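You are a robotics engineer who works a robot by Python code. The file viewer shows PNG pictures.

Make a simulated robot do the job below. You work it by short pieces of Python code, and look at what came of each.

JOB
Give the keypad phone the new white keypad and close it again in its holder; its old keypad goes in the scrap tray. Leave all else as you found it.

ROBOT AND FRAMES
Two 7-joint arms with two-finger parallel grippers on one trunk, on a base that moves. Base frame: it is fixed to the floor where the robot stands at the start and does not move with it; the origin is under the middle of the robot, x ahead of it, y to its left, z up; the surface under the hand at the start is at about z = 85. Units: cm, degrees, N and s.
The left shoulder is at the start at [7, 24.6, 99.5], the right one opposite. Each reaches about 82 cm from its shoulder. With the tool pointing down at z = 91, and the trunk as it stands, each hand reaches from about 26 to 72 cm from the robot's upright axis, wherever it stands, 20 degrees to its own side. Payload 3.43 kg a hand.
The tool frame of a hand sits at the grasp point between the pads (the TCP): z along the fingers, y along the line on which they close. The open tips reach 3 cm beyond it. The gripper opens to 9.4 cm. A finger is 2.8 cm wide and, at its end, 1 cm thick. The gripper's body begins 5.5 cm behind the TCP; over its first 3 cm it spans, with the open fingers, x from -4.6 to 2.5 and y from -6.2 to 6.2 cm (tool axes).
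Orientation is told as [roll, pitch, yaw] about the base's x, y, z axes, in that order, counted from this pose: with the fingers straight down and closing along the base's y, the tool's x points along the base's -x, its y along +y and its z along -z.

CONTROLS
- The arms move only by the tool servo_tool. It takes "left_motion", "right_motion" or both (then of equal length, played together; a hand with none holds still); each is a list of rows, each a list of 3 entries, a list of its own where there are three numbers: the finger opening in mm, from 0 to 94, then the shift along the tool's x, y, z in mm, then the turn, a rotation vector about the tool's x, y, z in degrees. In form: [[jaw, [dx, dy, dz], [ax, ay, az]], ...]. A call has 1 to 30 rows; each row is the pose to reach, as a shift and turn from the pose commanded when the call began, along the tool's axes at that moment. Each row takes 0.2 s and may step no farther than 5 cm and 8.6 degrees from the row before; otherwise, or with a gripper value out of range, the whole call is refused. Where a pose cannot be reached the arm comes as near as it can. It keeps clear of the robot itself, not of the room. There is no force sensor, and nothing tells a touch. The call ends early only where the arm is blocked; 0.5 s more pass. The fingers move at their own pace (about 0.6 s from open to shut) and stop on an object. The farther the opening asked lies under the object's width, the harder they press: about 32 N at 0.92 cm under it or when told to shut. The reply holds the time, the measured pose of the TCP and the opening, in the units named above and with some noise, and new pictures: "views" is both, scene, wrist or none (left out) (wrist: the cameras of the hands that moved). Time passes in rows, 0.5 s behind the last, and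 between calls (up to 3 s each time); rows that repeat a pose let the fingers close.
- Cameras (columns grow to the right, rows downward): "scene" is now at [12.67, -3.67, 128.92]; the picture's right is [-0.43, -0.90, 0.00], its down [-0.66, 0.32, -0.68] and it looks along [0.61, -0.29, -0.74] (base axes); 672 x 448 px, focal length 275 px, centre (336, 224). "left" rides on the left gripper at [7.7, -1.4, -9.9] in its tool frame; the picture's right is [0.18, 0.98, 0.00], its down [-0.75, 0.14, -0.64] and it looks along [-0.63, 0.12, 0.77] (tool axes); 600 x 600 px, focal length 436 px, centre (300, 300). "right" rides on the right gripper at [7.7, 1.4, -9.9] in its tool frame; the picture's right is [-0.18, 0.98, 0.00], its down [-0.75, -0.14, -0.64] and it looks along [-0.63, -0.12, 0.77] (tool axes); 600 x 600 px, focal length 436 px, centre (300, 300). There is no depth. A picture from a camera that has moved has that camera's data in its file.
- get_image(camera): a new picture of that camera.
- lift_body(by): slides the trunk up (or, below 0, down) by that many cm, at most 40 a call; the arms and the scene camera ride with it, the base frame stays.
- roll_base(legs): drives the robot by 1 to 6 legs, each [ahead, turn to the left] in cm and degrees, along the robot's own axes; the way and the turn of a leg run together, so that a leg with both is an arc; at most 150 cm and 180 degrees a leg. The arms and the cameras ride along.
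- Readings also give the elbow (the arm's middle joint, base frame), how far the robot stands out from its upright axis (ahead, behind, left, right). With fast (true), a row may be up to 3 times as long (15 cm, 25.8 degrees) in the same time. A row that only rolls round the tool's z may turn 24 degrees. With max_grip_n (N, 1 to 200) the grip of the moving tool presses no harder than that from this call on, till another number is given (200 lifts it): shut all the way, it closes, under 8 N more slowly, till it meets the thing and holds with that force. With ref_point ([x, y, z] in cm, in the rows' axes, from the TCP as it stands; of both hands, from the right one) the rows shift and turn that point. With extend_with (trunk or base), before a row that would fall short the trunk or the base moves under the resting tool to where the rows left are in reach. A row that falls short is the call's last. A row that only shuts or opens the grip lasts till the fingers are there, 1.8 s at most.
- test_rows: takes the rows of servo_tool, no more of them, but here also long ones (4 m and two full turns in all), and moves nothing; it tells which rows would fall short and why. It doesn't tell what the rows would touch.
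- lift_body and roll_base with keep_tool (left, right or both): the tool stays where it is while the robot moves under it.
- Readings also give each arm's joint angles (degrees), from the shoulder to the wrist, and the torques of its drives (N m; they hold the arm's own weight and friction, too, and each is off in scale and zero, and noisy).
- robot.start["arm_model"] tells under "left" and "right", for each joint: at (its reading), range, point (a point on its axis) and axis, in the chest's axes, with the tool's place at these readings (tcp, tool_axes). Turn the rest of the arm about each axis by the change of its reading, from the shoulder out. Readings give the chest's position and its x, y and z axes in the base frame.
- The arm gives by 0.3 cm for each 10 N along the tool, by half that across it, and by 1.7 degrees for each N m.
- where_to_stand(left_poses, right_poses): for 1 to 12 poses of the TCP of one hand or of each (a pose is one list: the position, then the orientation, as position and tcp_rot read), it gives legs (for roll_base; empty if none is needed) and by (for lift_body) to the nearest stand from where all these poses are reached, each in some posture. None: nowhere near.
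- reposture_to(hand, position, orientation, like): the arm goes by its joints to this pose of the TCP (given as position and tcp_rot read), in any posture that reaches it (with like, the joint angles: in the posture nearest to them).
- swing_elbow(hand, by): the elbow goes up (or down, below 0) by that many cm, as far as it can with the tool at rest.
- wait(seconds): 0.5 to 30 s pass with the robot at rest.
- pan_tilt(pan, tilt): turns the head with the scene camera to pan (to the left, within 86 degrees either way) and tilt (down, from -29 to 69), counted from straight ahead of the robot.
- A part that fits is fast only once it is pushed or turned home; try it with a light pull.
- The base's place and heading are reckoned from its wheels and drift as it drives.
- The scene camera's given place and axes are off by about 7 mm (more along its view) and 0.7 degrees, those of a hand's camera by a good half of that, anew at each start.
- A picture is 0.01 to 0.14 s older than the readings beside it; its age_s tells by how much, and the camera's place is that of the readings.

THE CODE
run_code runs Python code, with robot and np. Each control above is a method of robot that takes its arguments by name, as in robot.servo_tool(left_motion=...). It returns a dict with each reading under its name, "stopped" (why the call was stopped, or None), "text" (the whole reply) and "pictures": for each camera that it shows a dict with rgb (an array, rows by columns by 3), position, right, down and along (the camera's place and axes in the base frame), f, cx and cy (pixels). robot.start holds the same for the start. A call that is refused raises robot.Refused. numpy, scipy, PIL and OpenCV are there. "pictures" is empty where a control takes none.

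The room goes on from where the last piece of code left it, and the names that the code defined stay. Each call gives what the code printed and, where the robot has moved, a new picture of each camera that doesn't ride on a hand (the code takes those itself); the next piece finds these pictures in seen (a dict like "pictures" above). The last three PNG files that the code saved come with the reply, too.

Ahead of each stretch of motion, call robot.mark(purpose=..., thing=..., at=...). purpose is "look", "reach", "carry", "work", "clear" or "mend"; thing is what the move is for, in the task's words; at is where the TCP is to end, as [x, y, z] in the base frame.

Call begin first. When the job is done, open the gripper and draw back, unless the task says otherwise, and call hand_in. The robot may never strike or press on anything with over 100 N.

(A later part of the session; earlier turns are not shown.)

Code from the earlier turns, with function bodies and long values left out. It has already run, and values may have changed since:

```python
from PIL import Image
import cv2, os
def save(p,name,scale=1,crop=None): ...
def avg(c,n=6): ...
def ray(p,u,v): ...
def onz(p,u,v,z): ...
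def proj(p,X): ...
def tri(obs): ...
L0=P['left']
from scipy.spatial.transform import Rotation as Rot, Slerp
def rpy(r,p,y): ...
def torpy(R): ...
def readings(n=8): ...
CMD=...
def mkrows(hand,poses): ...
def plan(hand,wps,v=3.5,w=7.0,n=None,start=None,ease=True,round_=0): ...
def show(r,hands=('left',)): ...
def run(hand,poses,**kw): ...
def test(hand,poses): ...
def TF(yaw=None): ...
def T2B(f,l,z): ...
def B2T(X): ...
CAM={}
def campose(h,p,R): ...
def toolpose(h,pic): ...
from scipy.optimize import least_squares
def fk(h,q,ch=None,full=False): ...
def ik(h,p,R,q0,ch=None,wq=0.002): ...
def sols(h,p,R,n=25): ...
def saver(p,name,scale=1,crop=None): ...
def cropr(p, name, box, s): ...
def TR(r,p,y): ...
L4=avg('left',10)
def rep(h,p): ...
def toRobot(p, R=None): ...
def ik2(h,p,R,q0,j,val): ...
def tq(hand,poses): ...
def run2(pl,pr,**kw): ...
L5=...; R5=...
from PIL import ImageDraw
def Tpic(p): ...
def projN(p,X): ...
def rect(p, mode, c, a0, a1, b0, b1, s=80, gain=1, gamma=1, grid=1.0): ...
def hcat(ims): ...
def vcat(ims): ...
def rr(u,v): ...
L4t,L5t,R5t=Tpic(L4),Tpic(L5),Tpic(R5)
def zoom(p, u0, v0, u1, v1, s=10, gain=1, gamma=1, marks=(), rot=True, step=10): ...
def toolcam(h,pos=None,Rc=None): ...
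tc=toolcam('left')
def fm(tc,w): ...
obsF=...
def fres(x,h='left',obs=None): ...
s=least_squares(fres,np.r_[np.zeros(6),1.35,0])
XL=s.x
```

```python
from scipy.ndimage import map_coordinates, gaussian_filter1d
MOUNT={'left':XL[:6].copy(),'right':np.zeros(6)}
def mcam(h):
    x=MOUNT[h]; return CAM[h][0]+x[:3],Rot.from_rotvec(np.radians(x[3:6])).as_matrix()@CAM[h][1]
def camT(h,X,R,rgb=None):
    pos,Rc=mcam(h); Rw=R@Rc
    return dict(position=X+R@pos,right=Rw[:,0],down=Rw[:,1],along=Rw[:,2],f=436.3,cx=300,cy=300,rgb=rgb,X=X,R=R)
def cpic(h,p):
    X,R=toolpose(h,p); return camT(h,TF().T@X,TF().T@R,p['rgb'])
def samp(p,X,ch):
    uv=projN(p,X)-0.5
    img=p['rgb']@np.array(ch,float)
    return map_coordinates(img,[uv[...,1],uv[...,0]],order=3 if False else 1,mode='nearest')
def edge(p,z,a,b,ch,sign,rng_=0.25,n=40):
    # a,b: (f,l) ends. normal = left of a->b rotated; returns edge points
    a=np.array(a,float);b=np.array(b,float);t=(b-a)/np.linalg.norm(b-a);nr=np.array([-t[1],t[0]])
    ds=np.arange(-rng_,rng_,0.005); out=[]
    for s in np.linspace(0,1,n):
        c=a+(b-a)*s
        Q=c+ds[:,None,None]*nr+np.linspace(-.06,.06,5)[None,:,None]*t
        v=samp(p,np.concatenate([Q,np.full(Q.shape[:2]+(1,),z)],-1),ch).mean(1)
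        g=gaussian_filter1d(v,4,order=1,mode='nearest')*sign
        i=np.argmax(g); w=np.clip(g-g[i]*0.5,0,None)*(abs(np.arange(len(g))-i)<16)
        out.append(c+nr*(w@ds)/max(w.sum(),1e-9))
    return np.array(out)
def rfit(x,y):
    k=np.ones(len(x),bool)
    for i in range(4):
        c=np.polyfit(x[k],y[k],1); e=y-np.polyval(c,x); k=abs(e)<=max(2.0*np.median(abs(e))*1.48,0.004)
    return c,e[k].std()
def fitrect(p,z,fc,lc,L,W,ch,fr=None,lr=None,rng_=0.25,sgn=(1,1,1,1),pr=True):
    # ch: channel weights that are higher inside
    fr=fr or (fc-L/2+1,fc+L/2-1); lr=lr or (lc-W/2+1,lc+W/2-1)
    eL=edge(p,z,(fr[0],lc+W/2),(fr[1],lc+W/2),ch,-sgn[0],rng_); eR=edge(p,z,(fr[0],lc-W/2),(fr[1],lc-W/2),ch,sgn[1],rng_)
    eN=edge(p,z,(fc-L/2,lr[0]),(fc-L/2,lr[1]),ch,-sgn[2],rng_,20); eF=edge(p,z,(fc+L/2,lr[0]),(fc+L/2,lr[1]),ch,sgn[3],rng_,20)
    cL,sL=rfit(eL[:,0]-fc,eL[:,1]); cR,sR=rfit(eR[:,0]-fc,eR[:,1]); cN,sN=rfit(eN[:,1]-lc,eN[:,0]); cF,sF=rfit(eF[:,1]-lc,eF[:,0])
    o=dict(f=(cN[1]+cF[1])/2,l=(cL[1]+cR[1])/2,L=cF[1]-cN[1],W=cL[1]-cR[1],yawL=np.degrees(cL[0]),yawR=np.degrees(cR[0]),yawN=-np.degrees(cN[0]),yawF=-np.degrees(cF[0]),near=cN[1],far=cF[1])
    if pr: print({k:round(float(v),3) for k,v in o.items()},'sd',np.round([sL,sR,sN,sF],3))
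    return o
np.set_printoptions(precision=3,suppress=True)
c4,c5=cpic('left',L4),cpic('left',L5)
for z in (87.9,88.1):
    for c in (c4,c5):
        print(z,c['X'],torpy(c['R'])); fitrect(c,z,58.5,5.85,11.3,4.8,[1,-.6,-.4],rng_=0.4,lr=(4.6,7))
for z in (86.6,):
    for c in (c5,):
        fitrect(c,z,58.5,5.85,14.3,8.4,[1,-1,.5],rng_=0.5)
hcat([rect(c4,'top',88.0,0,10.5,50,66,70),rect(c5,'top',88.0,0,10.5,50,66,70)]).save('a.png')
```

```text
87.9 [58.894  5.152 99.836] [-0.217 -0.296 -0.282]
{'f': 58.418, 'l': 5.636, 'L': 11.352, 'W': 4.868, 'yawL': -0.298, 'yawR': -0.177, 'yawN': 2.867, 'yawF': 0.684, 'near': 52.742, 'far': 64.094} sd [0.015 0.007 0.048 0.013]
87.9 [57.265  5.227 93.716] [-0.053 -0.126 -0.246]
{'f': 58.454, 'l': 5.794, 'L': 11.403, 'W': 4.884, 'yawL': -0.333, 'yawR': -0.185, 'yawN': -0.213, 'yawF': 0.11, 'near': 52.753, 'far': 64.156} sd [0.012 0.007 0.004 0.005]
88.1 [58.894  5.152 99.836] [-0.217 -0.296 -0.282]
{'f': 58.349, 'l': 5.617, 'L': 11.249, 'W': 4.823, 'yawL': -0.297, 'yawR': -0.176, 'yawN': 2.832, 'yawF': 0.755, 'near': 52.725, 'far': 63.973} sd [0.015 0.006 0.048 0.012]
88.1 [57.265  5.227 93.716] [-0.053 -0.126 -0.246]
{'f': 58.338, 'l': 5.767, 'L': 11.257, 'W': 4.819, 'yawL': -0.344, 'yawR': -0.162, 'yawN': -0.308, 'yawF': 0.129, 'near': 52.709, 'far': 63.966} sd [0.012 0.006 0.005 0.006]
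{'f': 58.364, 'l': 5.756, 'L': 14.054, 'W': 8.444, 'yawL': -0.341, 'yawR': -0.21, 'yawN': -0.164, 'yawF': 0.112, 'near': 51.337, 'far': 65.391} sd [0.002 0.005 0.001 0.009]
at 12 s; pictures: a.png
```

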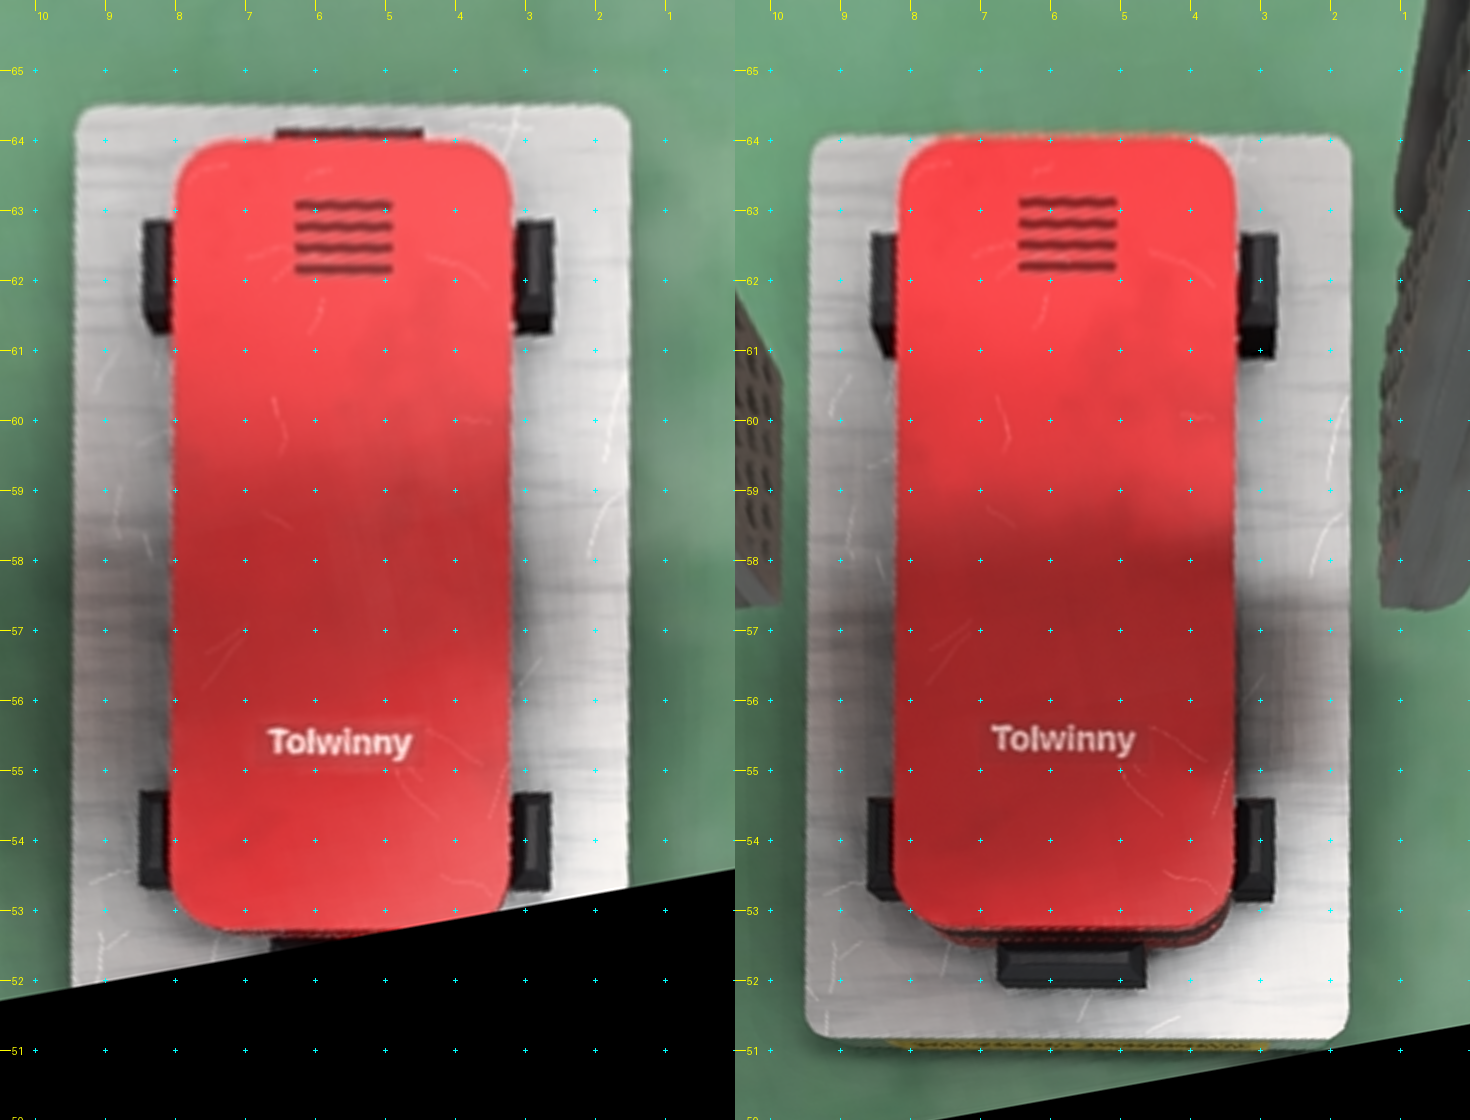

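```python
def goL(f,l,z,j,yaw=0,pitch=0,roll=0): return (T2B(f,l,z),TR(roll,pitch,yaw),j)
robot.mark(purpose='reach',thing='back cover of the keypad phone',at=T2B(58.55,5.82,91.3).round(1).tolist())
ps=plan('left',[goL(58.55,5.82,92.6,58),goL(58.55,5.82,91.3,57)],v=1.0)
r=run('left',ps)
def look(n=10):
    global Lp,Rp,cL,cR
    Lp=avg('left',n); Rp=avg('right',n); cL=cpic('left',Lp); cR=cpic('right',Rp)
    print('Lmeas',cL['X'],torpy(cL['R']),'cmd',B2T(CMD['left'][0]),torpy(TF().T@CMD['left'][1]),'Rmeas',cR['X'],torpy(cR['R']))
    return Lp,Rp
L6,R6=look()
RFIX=cpic('right',R5)
def side(p,l=3.35,a0=51,a1=65,b0=85.5,b1=90.5,s=130,gamma=.6,grid=.5):
    q=dict(RFIX); q['rgb']=p['rgb']; return rect(q,'side',l,a0,a1,b0,b1,s,gamma=gamma,grid=grid)
saver(L6,'l.png',2.6,(0,0,600,420)); side(R6).save('b.png')
fitrect(cL,88.1,58.35,5.75,11.25,4.8,[1,-.6,-.4],rng_=0.3,fr=(53.8,56.3))
```

```text
t 13.4 stopped None
left [56.86, -14.33, 90.97] [-0.1, 0.0, -20.0] open 5.77 cmd [ 57.06  -14.357  91.3  ] [  0.    0.  -19.8] 57.0
  q [118.9, 18.5, 68.1, 80.7, 87.8, 100.9, -155.8] tq [16.88, 1.91, 7.43, -2.64, 0.1, 0.03, 0.13] elb [45.6, 17.51, 112.2]
["left joints allow a turn about the tool's z of: [10.0, -330.0]"]
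Lmeas [58.375  5.698 91.198] [-0.123 -0.001 -0.307] cmd [58.55  5.82 91.3 ] [0. 0. 0.] Rmeas [57.865 -9.108 90.969] [  0.091 -49.888  89.642]
{'f': 58.342, 'l': 5.78, 'L': 11.298, 'W': 4.789, 'yawL': -0.96, 'yawR': 0.093, 'yawN': -0.596, 'yawF': 0.148, 'near': 52.692, 'far': 63.991} sd [0.004 0.006 0.003 0.004]
at 13 s; pictures: scene, l.png, b.png
```

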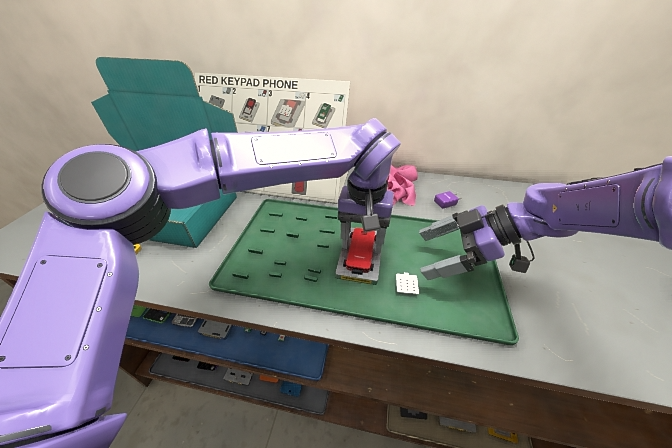

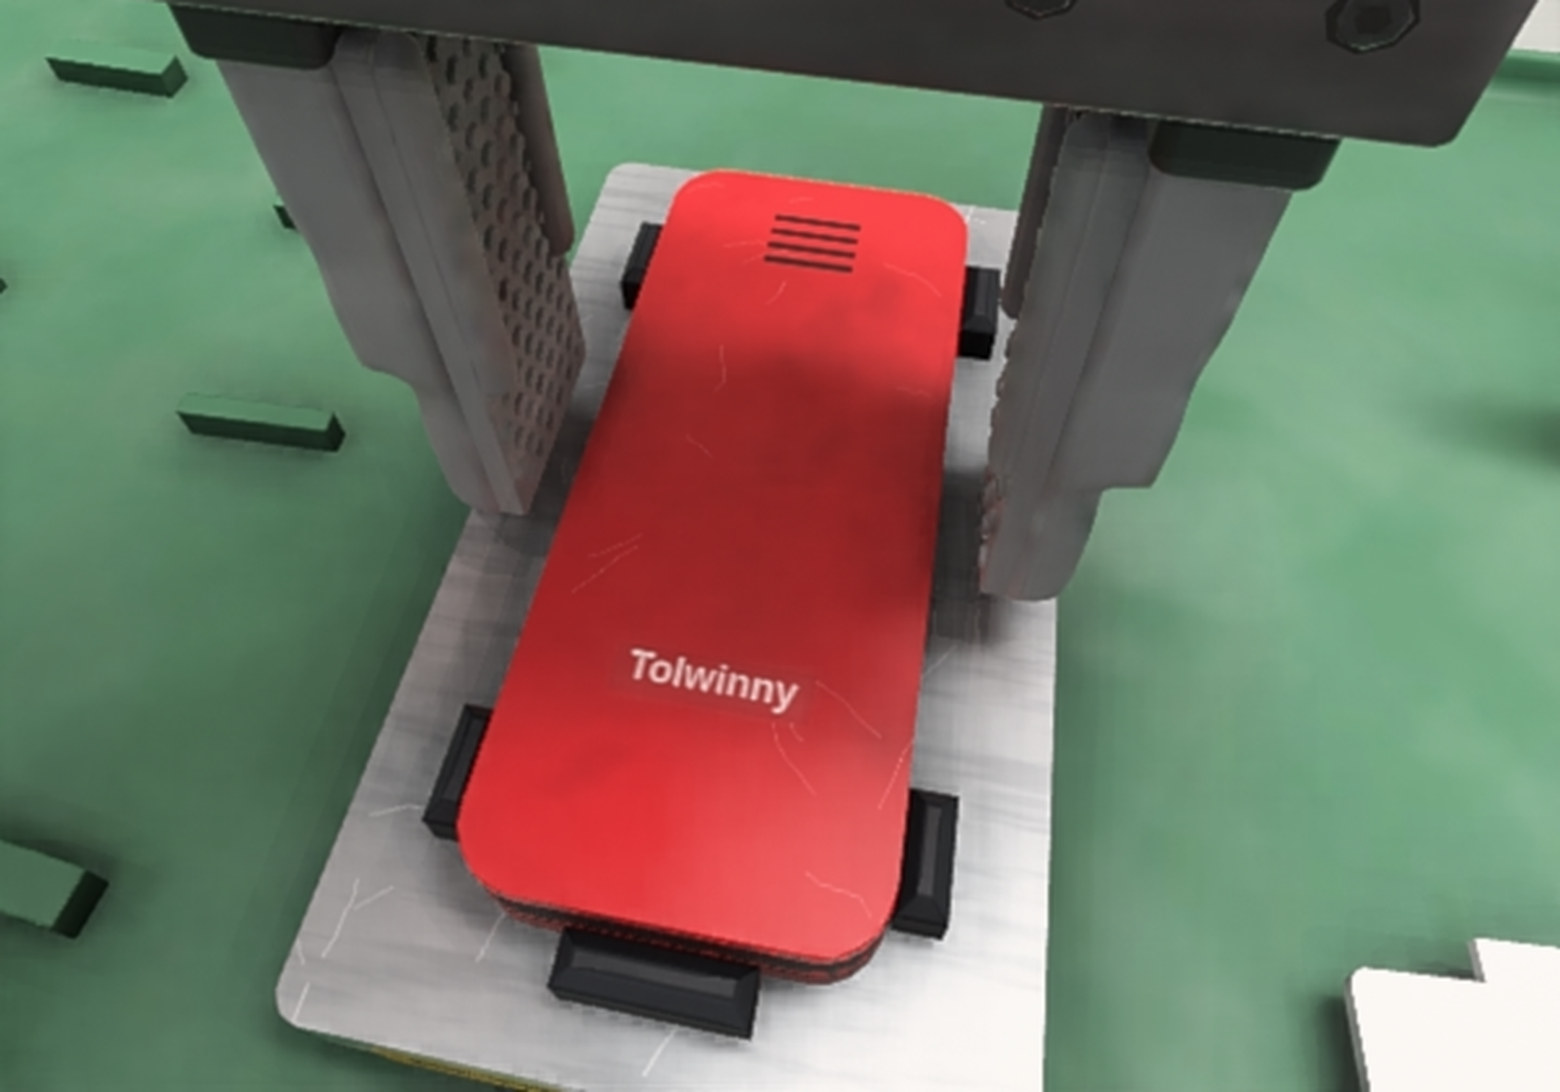

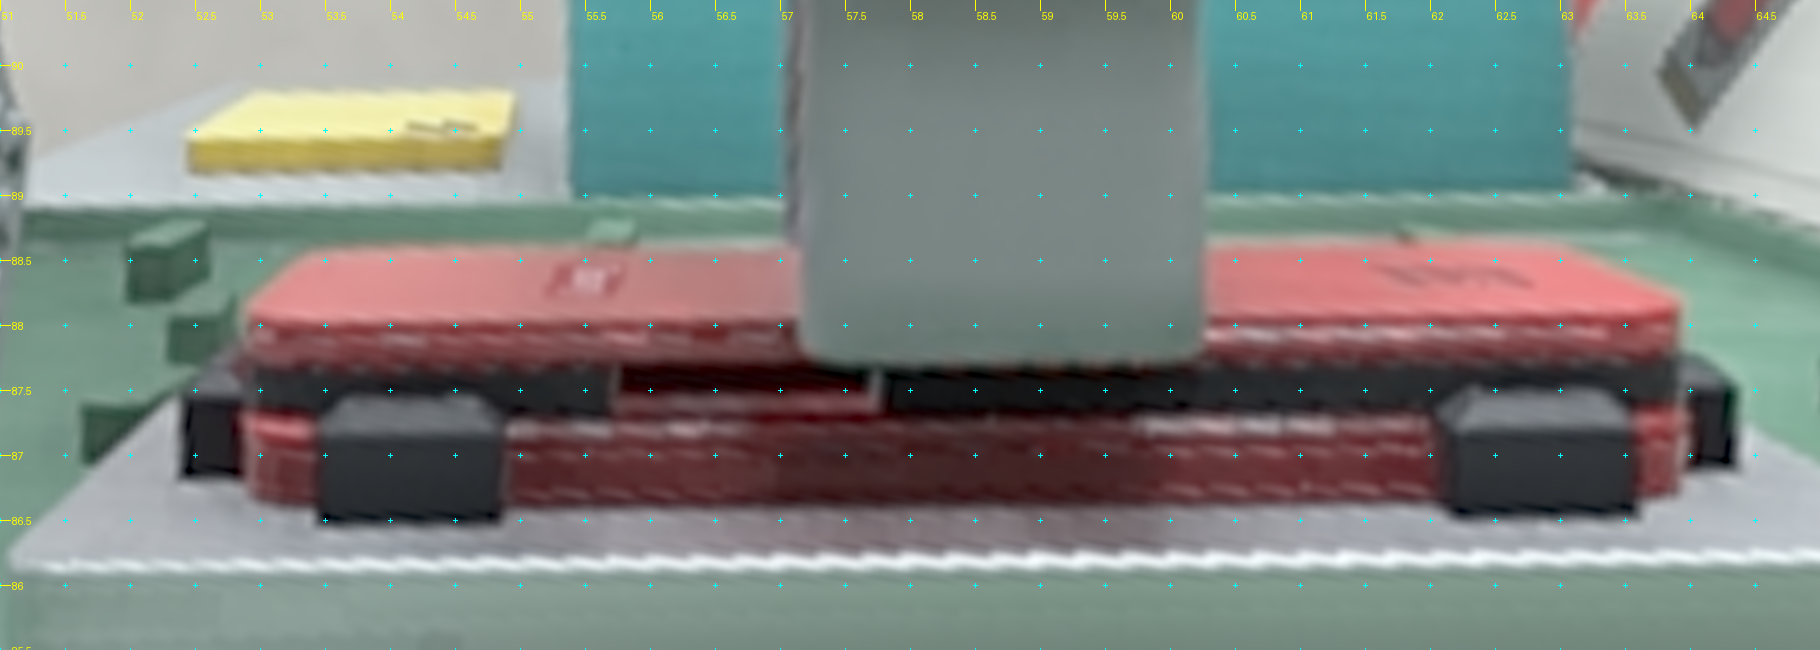

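```python
r=run('left',[goL(58.55,5.86,91.16,57),goL(58.55,5.86,91.16,0)],max_grip_n=20)
L7,R7=look(); G={'cover':dict(cmd=(58.55,5.86,91.16),L=L7,R=R7,open=r['left_opening'])}
saver(L7,'l.png',2.6,(0,0,600,420)); side(R7).save('b.png')
fitrect(cL,88.1,58.35,5.75,11.25,4.8,[1,-.6,-.4],rng_=0.3,fr=(53.8,56.3))
```

```text
t 14.2 stopped None
left [56.91, -14.39, 90.83] [-0.1, 0.1, -20.0] open 4.75 cmd [ 57.074 -14.32   91.16 ] [  0.    0.  -19.8] 0
  q [118.7, 18.7, 68.1, 80.9, 87.8, 100.6, -155.7] tq [17.06, 1.75, 7.43, -2.71, 0.13, 0.04, 0.04] elb [46.21, 17.22, 111.98]
["left joints allow a turn about the tool's z of: [10.0, -330.0]"]
Lmeas [58.41   5.801 91.054] [-0.072  0.032 -0.341] cmd [58.55  5.86 91.16] [0. 0. 0.] Rmeas [57.861 -9.099 90.979] [  0.083 -49.888  89.648]
{'f': 58.427, 'l': 5.848, 'L': 11.36, 'W': 4.813, 'yawL': -0.936, 'yawR': 0.232, 'yawN': -0.454, 'yawF': -0.148, 'near': 52.747, 'far': 64.107} sd [0.004 0.007 0.004 0.004]
at 14 s; pictures: scene, l.png, b.png
```

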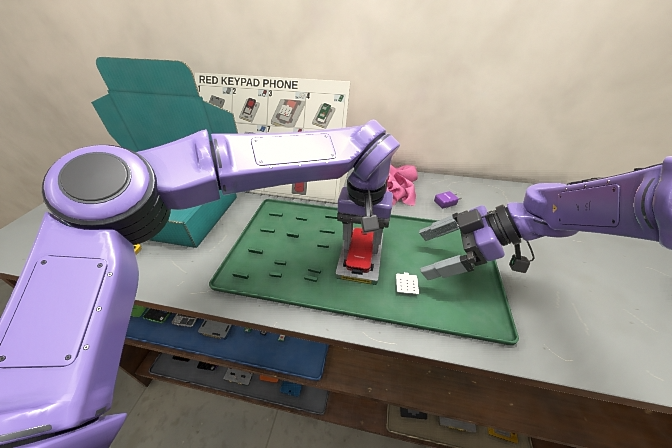

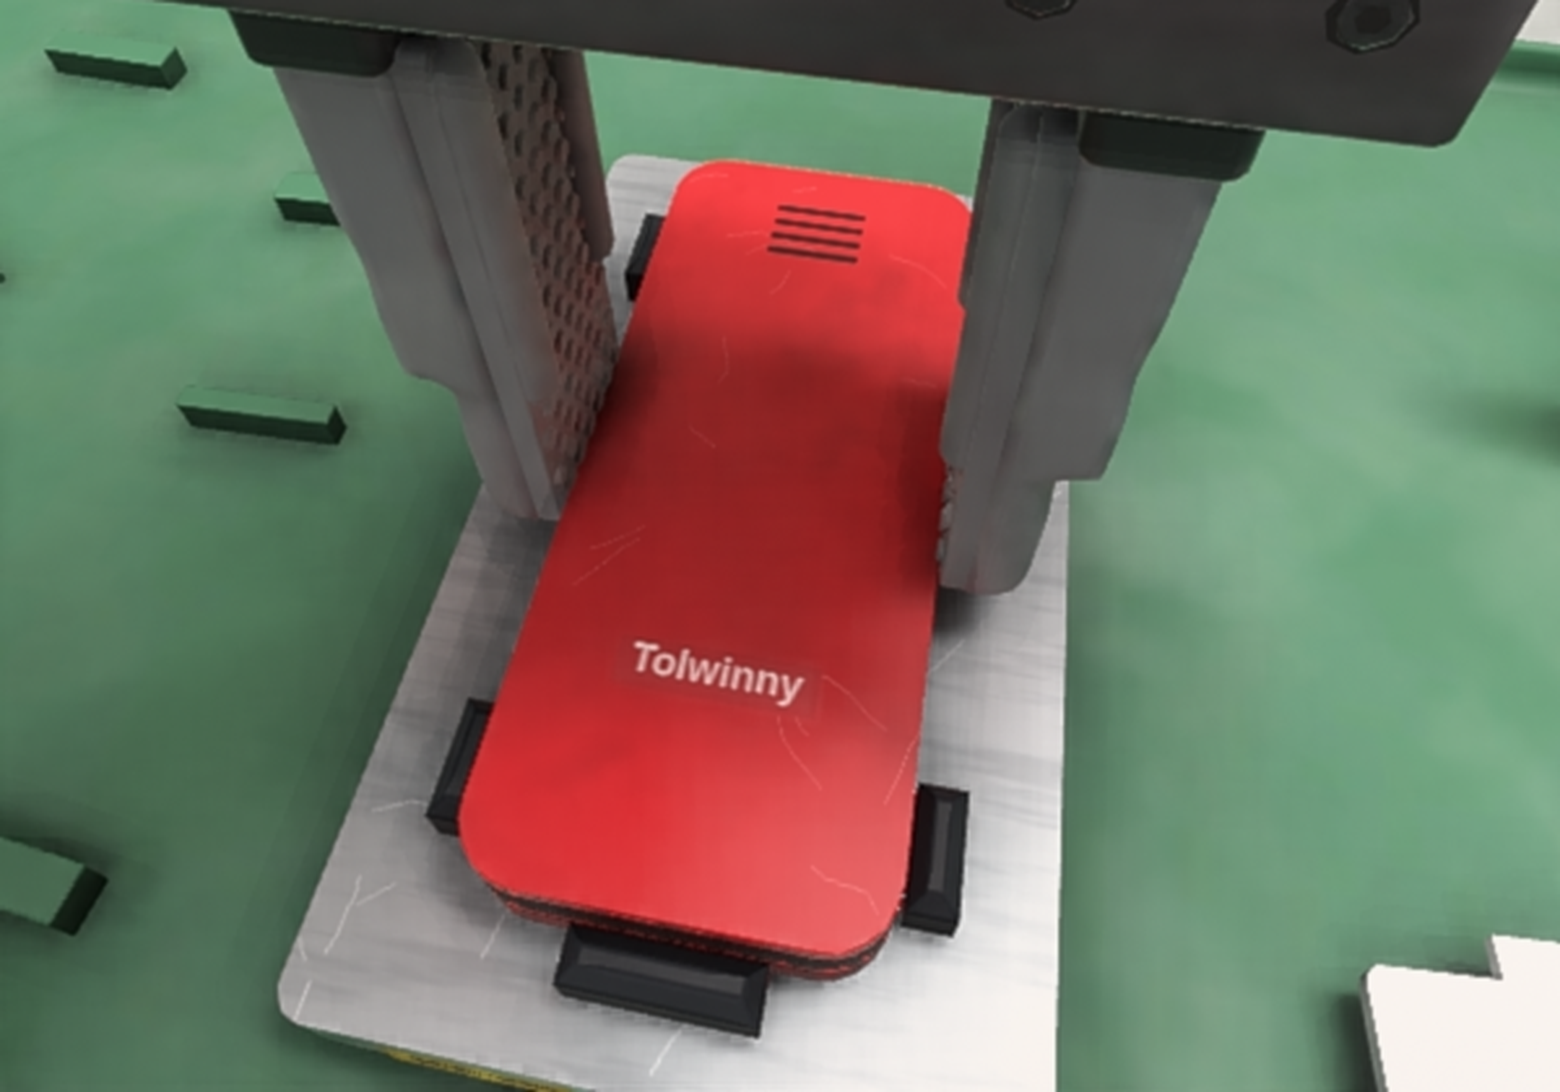

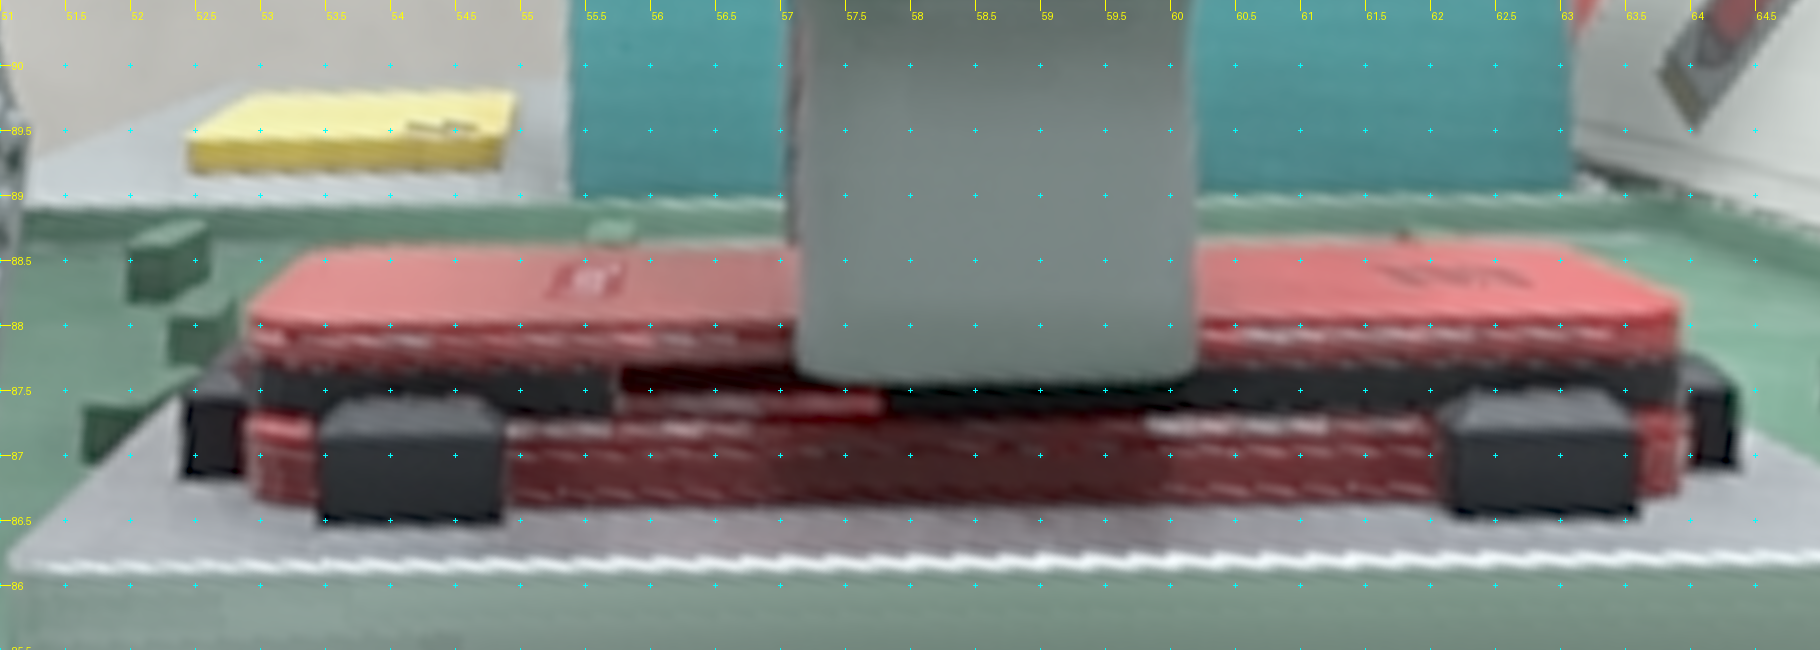

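```python
robot.mark(purpose='work',thing='back cover, pulled off the phone',at=T2B(58.55,5.86,92.6).round(1).tolist())
r=run('left',[goL(58.55,5.86,91.16+d,0) for d in (0.12,0.3,0.55,0.9,1.3,1.5)])
L8,R8=look()
saver(L8,'l.png',2.6,(0,0,600,420)); side(R8).save('b.png')
```

```text
t 15.9 stopped None
left [56.81, -14.25, 92.33] [-0.1, 0.1, -20.0] open 4.75 cmd [ 57.074 -14.32   92.66 ] [  0.    0.  -19.8] 0
  q [120.2, 18.6, 68.3, 80.3, 88.2, 102.4, -156.9] tq [17.83, 0.85, 7.41, -3.18, 0.18, 0.19, 0.04] elb [45.78, 17.25, 112.66]
["left joints allow a turn about the tool's z of: [10.0, -330.0]"]
Lmeas [58.348  5.903 92.449] [-0.143 -0.092 -0.303] cmd [58.55  5.86 92.66] [0. 0. 0.] Rmeas [57.865 -9.108 90.969] [  0.096 -49.888  89.638]
at 16 s; pictures: scene, l.png, b.png
```

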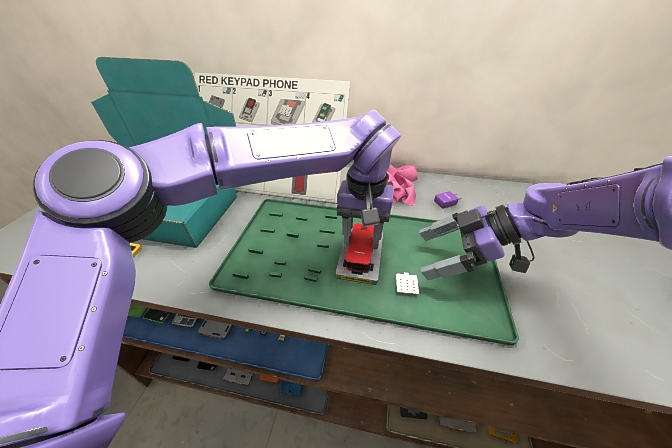

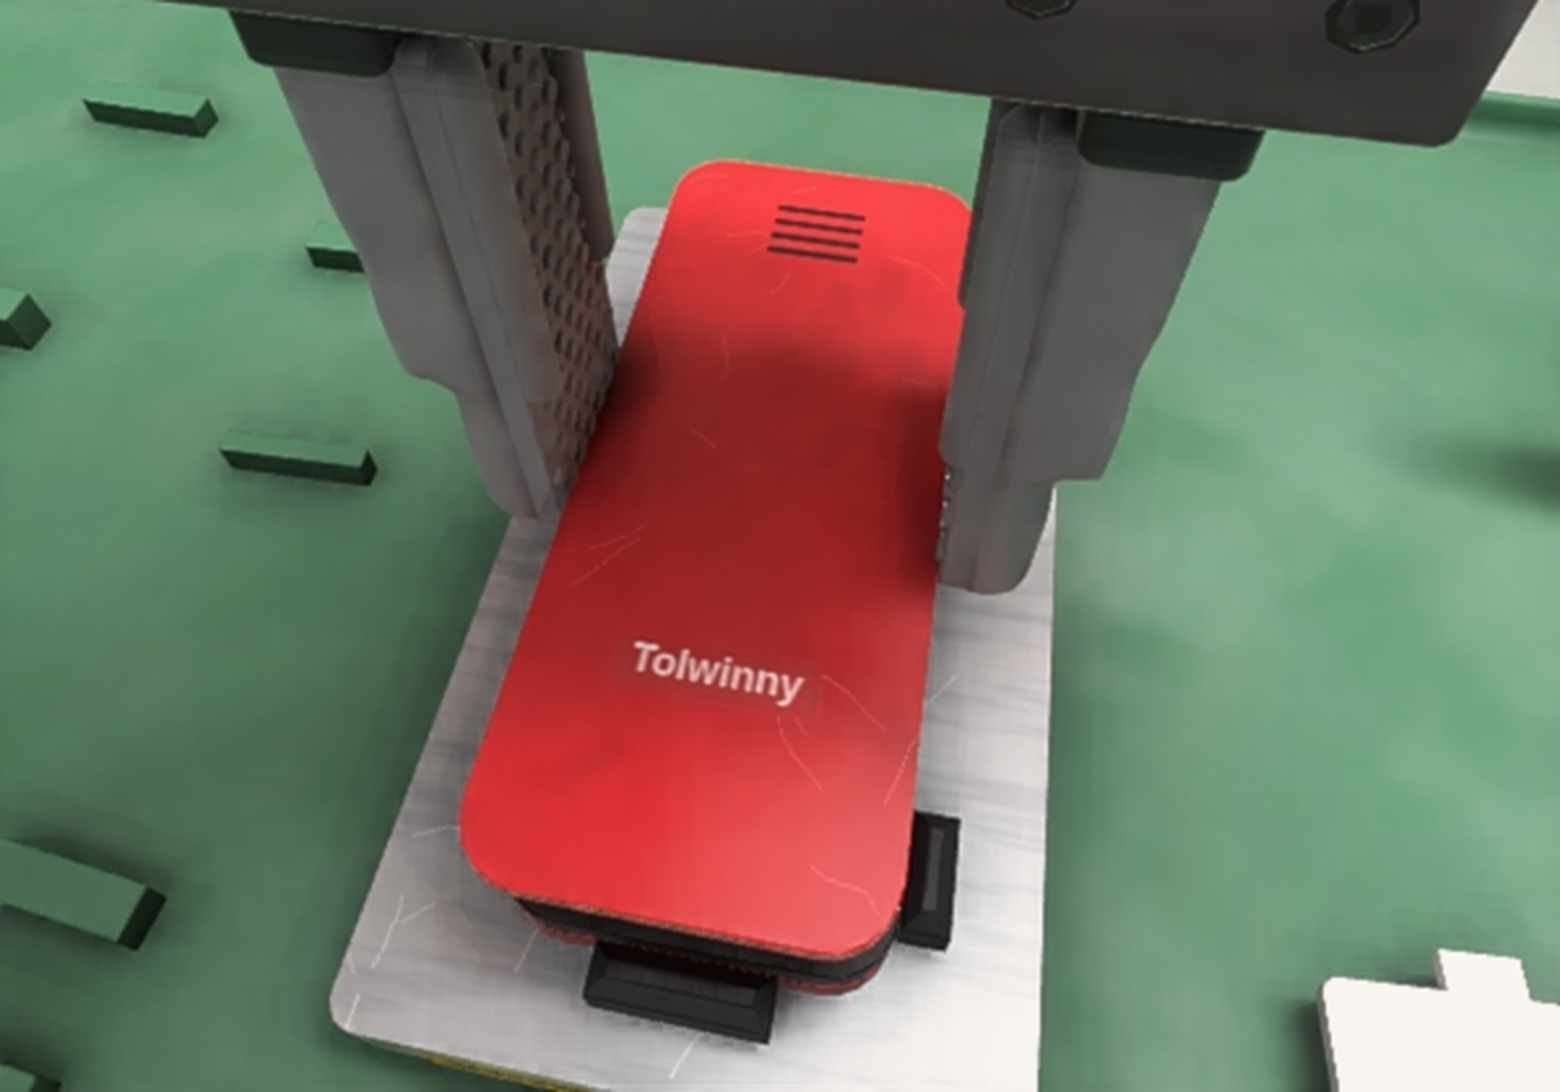

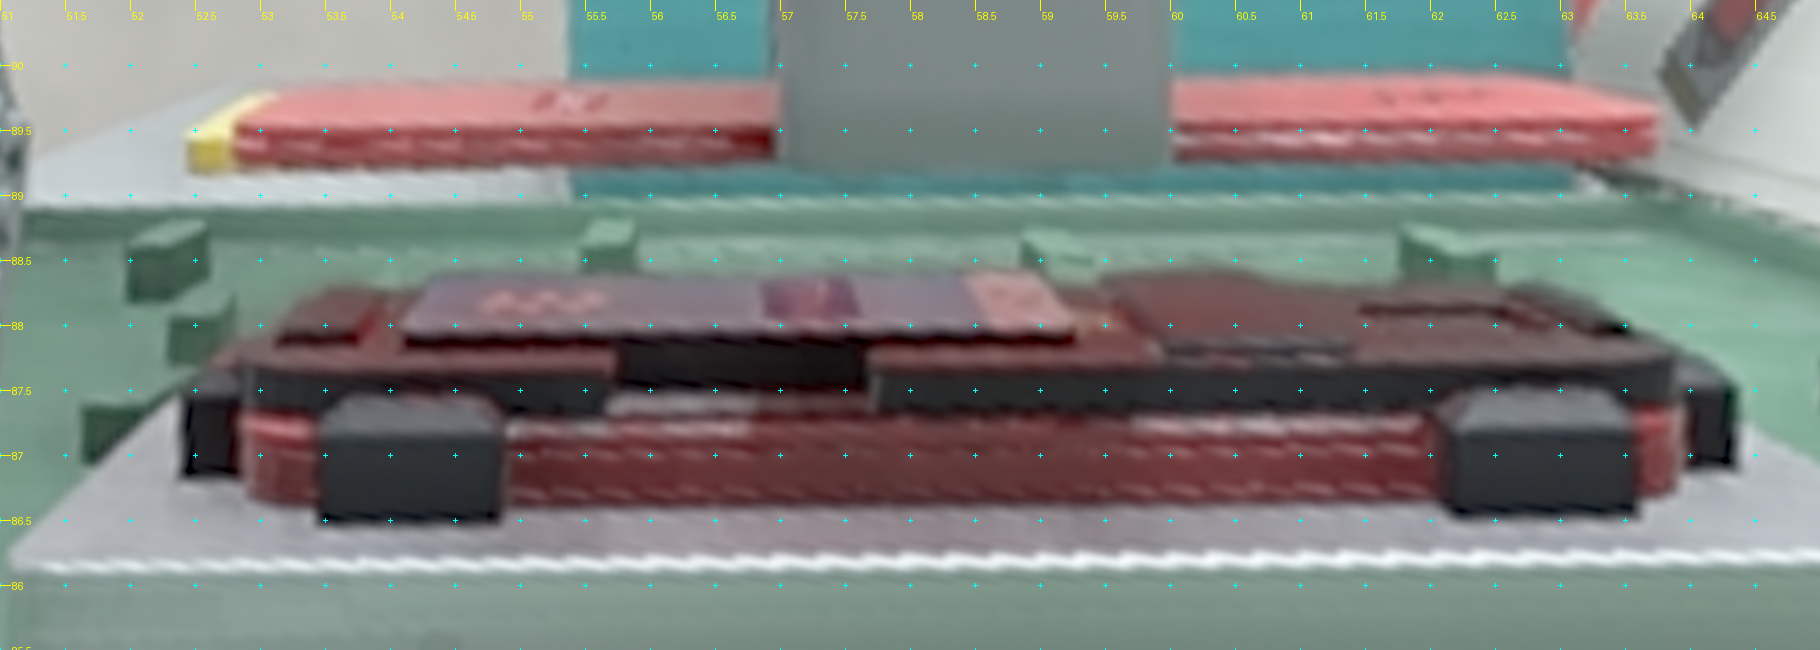

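```python
c0=cpic('left',L0); c6=cpic('left',L6); c8=cpic('left',L8)
print(RFIX['position'])
vcat([side(R8,1.55,50,66,84,88,110),side(R8,4.05,52,62,86.5,89,176,grid=.25)]).save('a.png')
rect(c0,'top',85.2,10,32,45,70,55).save('b.png')
hcat([rect(c4,'top',85.2,10,26,48,70,55),rect(c5,'top',85.2,10,22,48,70,55)]).save('c.png')
```

```text
[ 56.402 -21.633  91.46 ]
at 16 s; pictures: a.png, b.png, c.png
```

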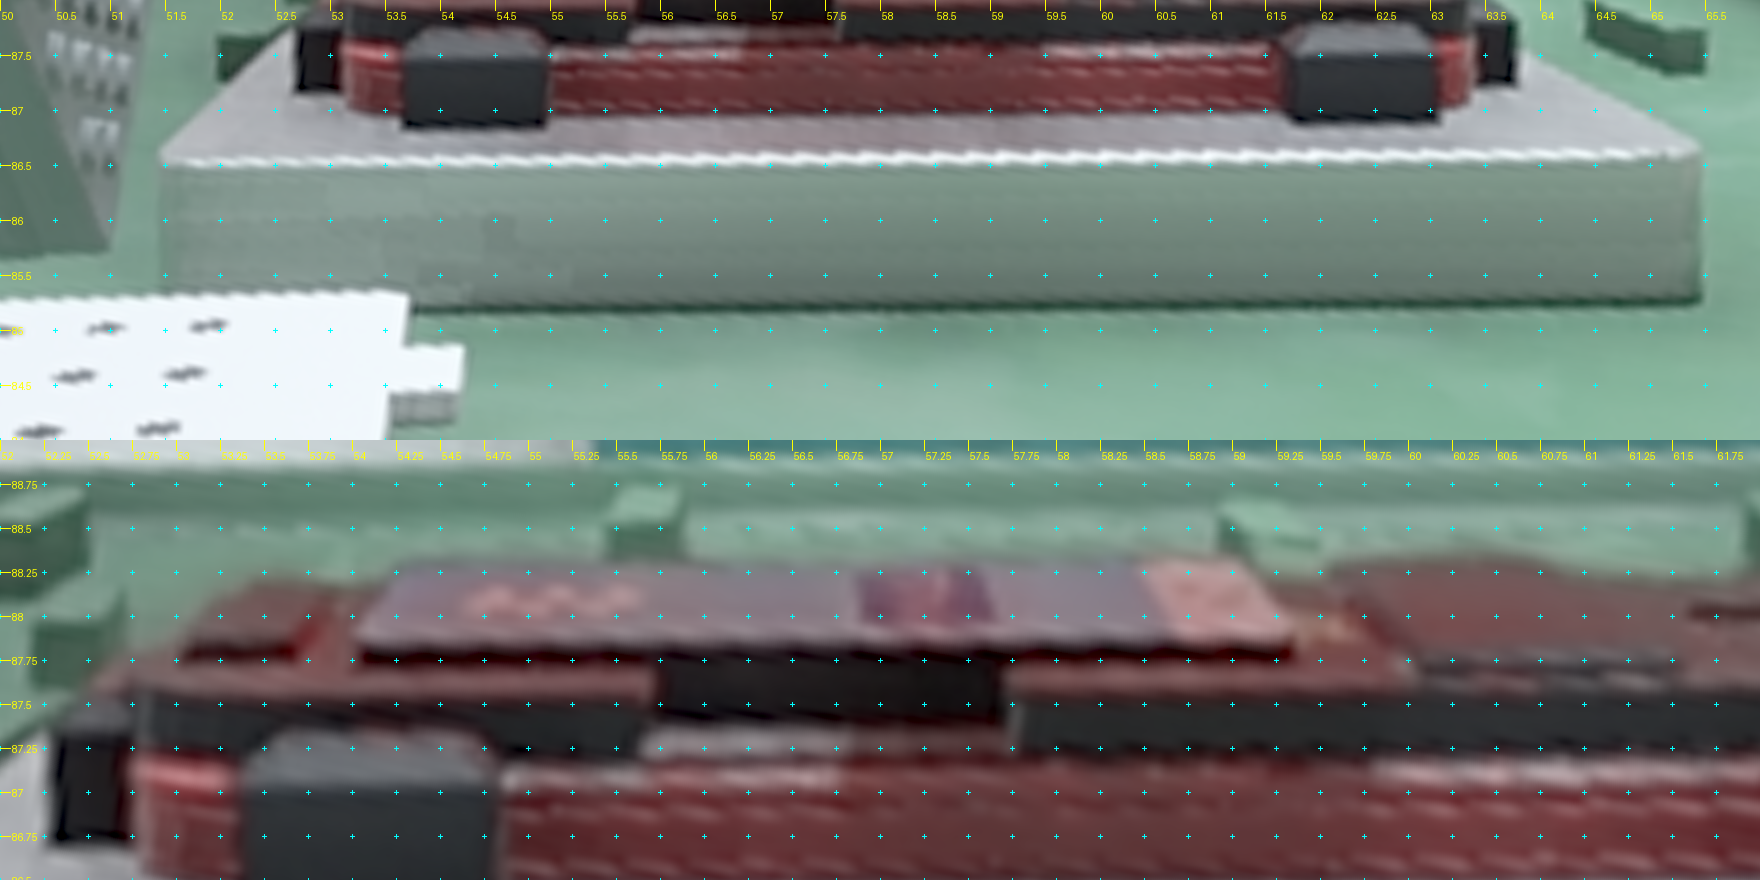

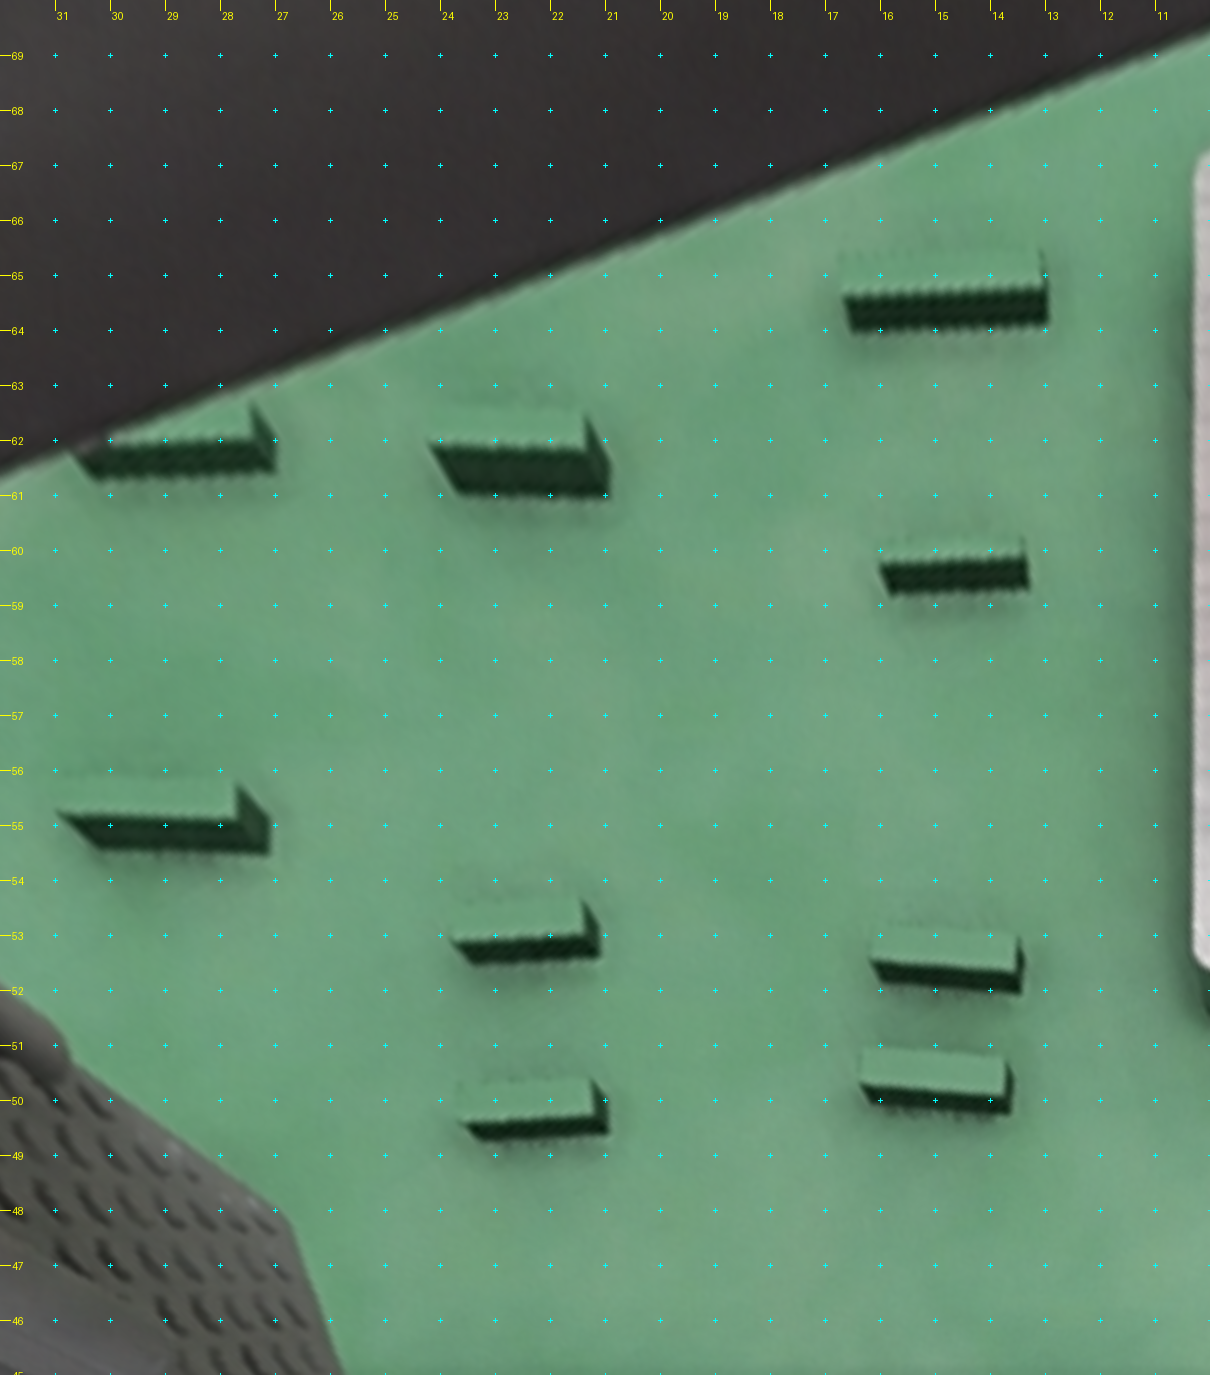

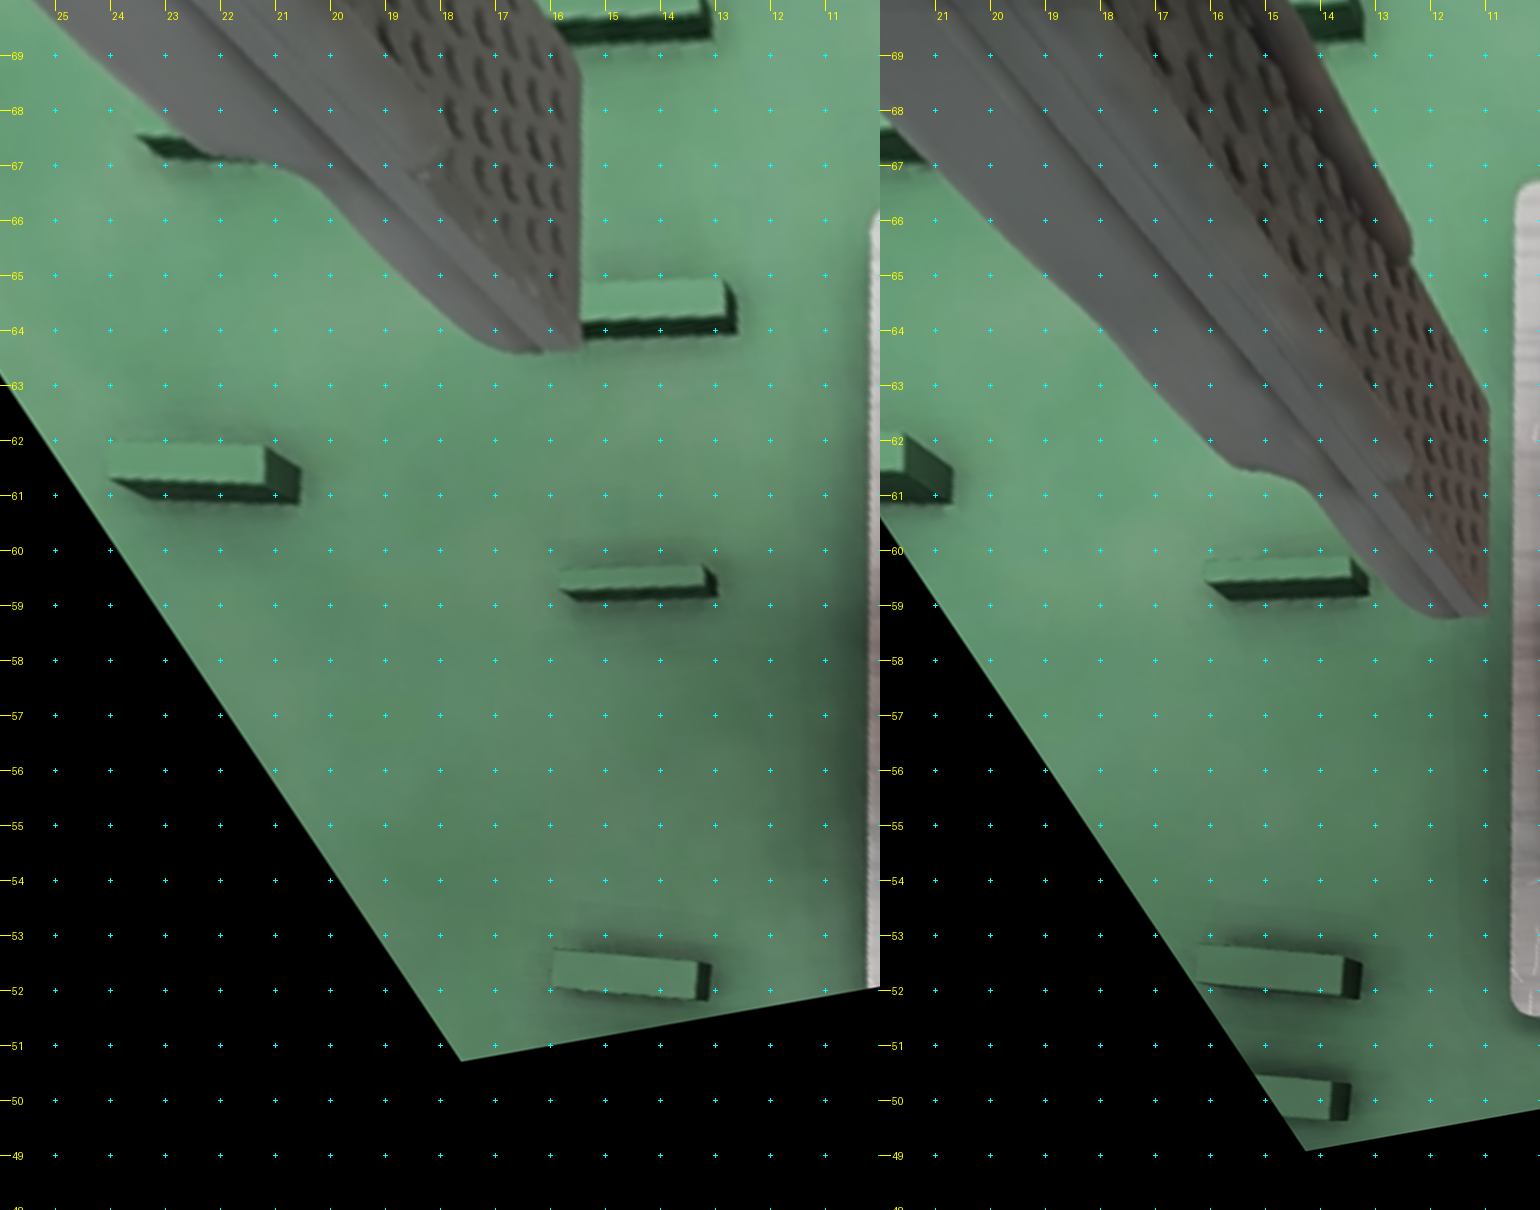

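```python
for y in (0,2,4):
    ps=plan('left',[goL(58.0,8,94,0,yaw=0),goL(52.3,26.5,93,0,yaw=y),goL(51.75,28.7,90.3,0,yaw=y)],v=3,round_=0.7)
    t=tq('left',ps+[goL(51.75,28.7,89.2,0,yaw=y)]); print(y,len(ps),t)
    if t.startswith('every'): break
print([B2T(p[0]).round(1).tolist() for p in ps])
```

```text
0 10 every row is in reach
[[58.3, 6.9, 93.3], [57.6, 9.1, 93.8], [56.8, 12.0, 93.8], [55.9, 14.8, 93.6], [55.0, 17.7, 93.5], [54.1, 20.6, 93.3], [53.2, 23.4, 93.2], [52.4, 26.1, 92.7], [51.9, 28.0, 91.2], [51.8, 28.7, 90.3]]
at 16 s; pictures: scene
```

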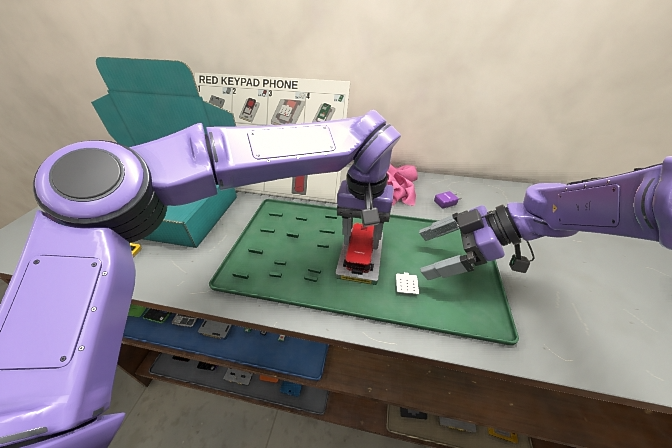

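```python
robot.mark(purpose='carry',thing='back cover to its rest on the mat',at=T2B(51.75,28.7,89.25).round(1).tolist())
ps=plan('left',[goL(58.0,8,94,0,yaw=0),goL(52.3,26.5,93,0,yaw=1.5),goL(51.75,28.7,90.2,0,yaw=1.5)],v=3,round_=0.7)
r=run('left',ps)
L9,R9=look(); S9=avg('scene')
saver(L9,'l.png',2.0,(0,0,600,420)); vcat([side(R9,26.3,43,60,84,90,100),side(R8,26.9,43,60,84,90,100)]).save('b.png')
save(S9,'s.png',7,(200,190,400,310))
```

```text
t 18.6 stopped None
left [58.19, 9.37, 89.85] [-0.2, -0.1, -18.8] open 4.75 cmd [58.412  9.474 90.2  ] [  0.    0.  -18.3] 0.0
  q [134.2, 60.4, 53.8, 110.2, 77.4, 104.7, -169.2] tq [12.03, -4.3, 7.83, -2.1, 0.06, 0.06, 0.08] elb [40.38, 37.72, 109.5]
["left joints allow a turn about the tool's z of: [0.0, -340.0]"]
Lmeas [51.59  28.594 89.927] [-0.338 -0.031  0.934] cmd [51.75 28.7  90.2 ] [0.  0.  1.5] Rmeas [57.862 -9.099 90.979] [  0.088 -49.888  89.64 ]
at 19 s; pictures: scene, l.png, b.png, s.png
```

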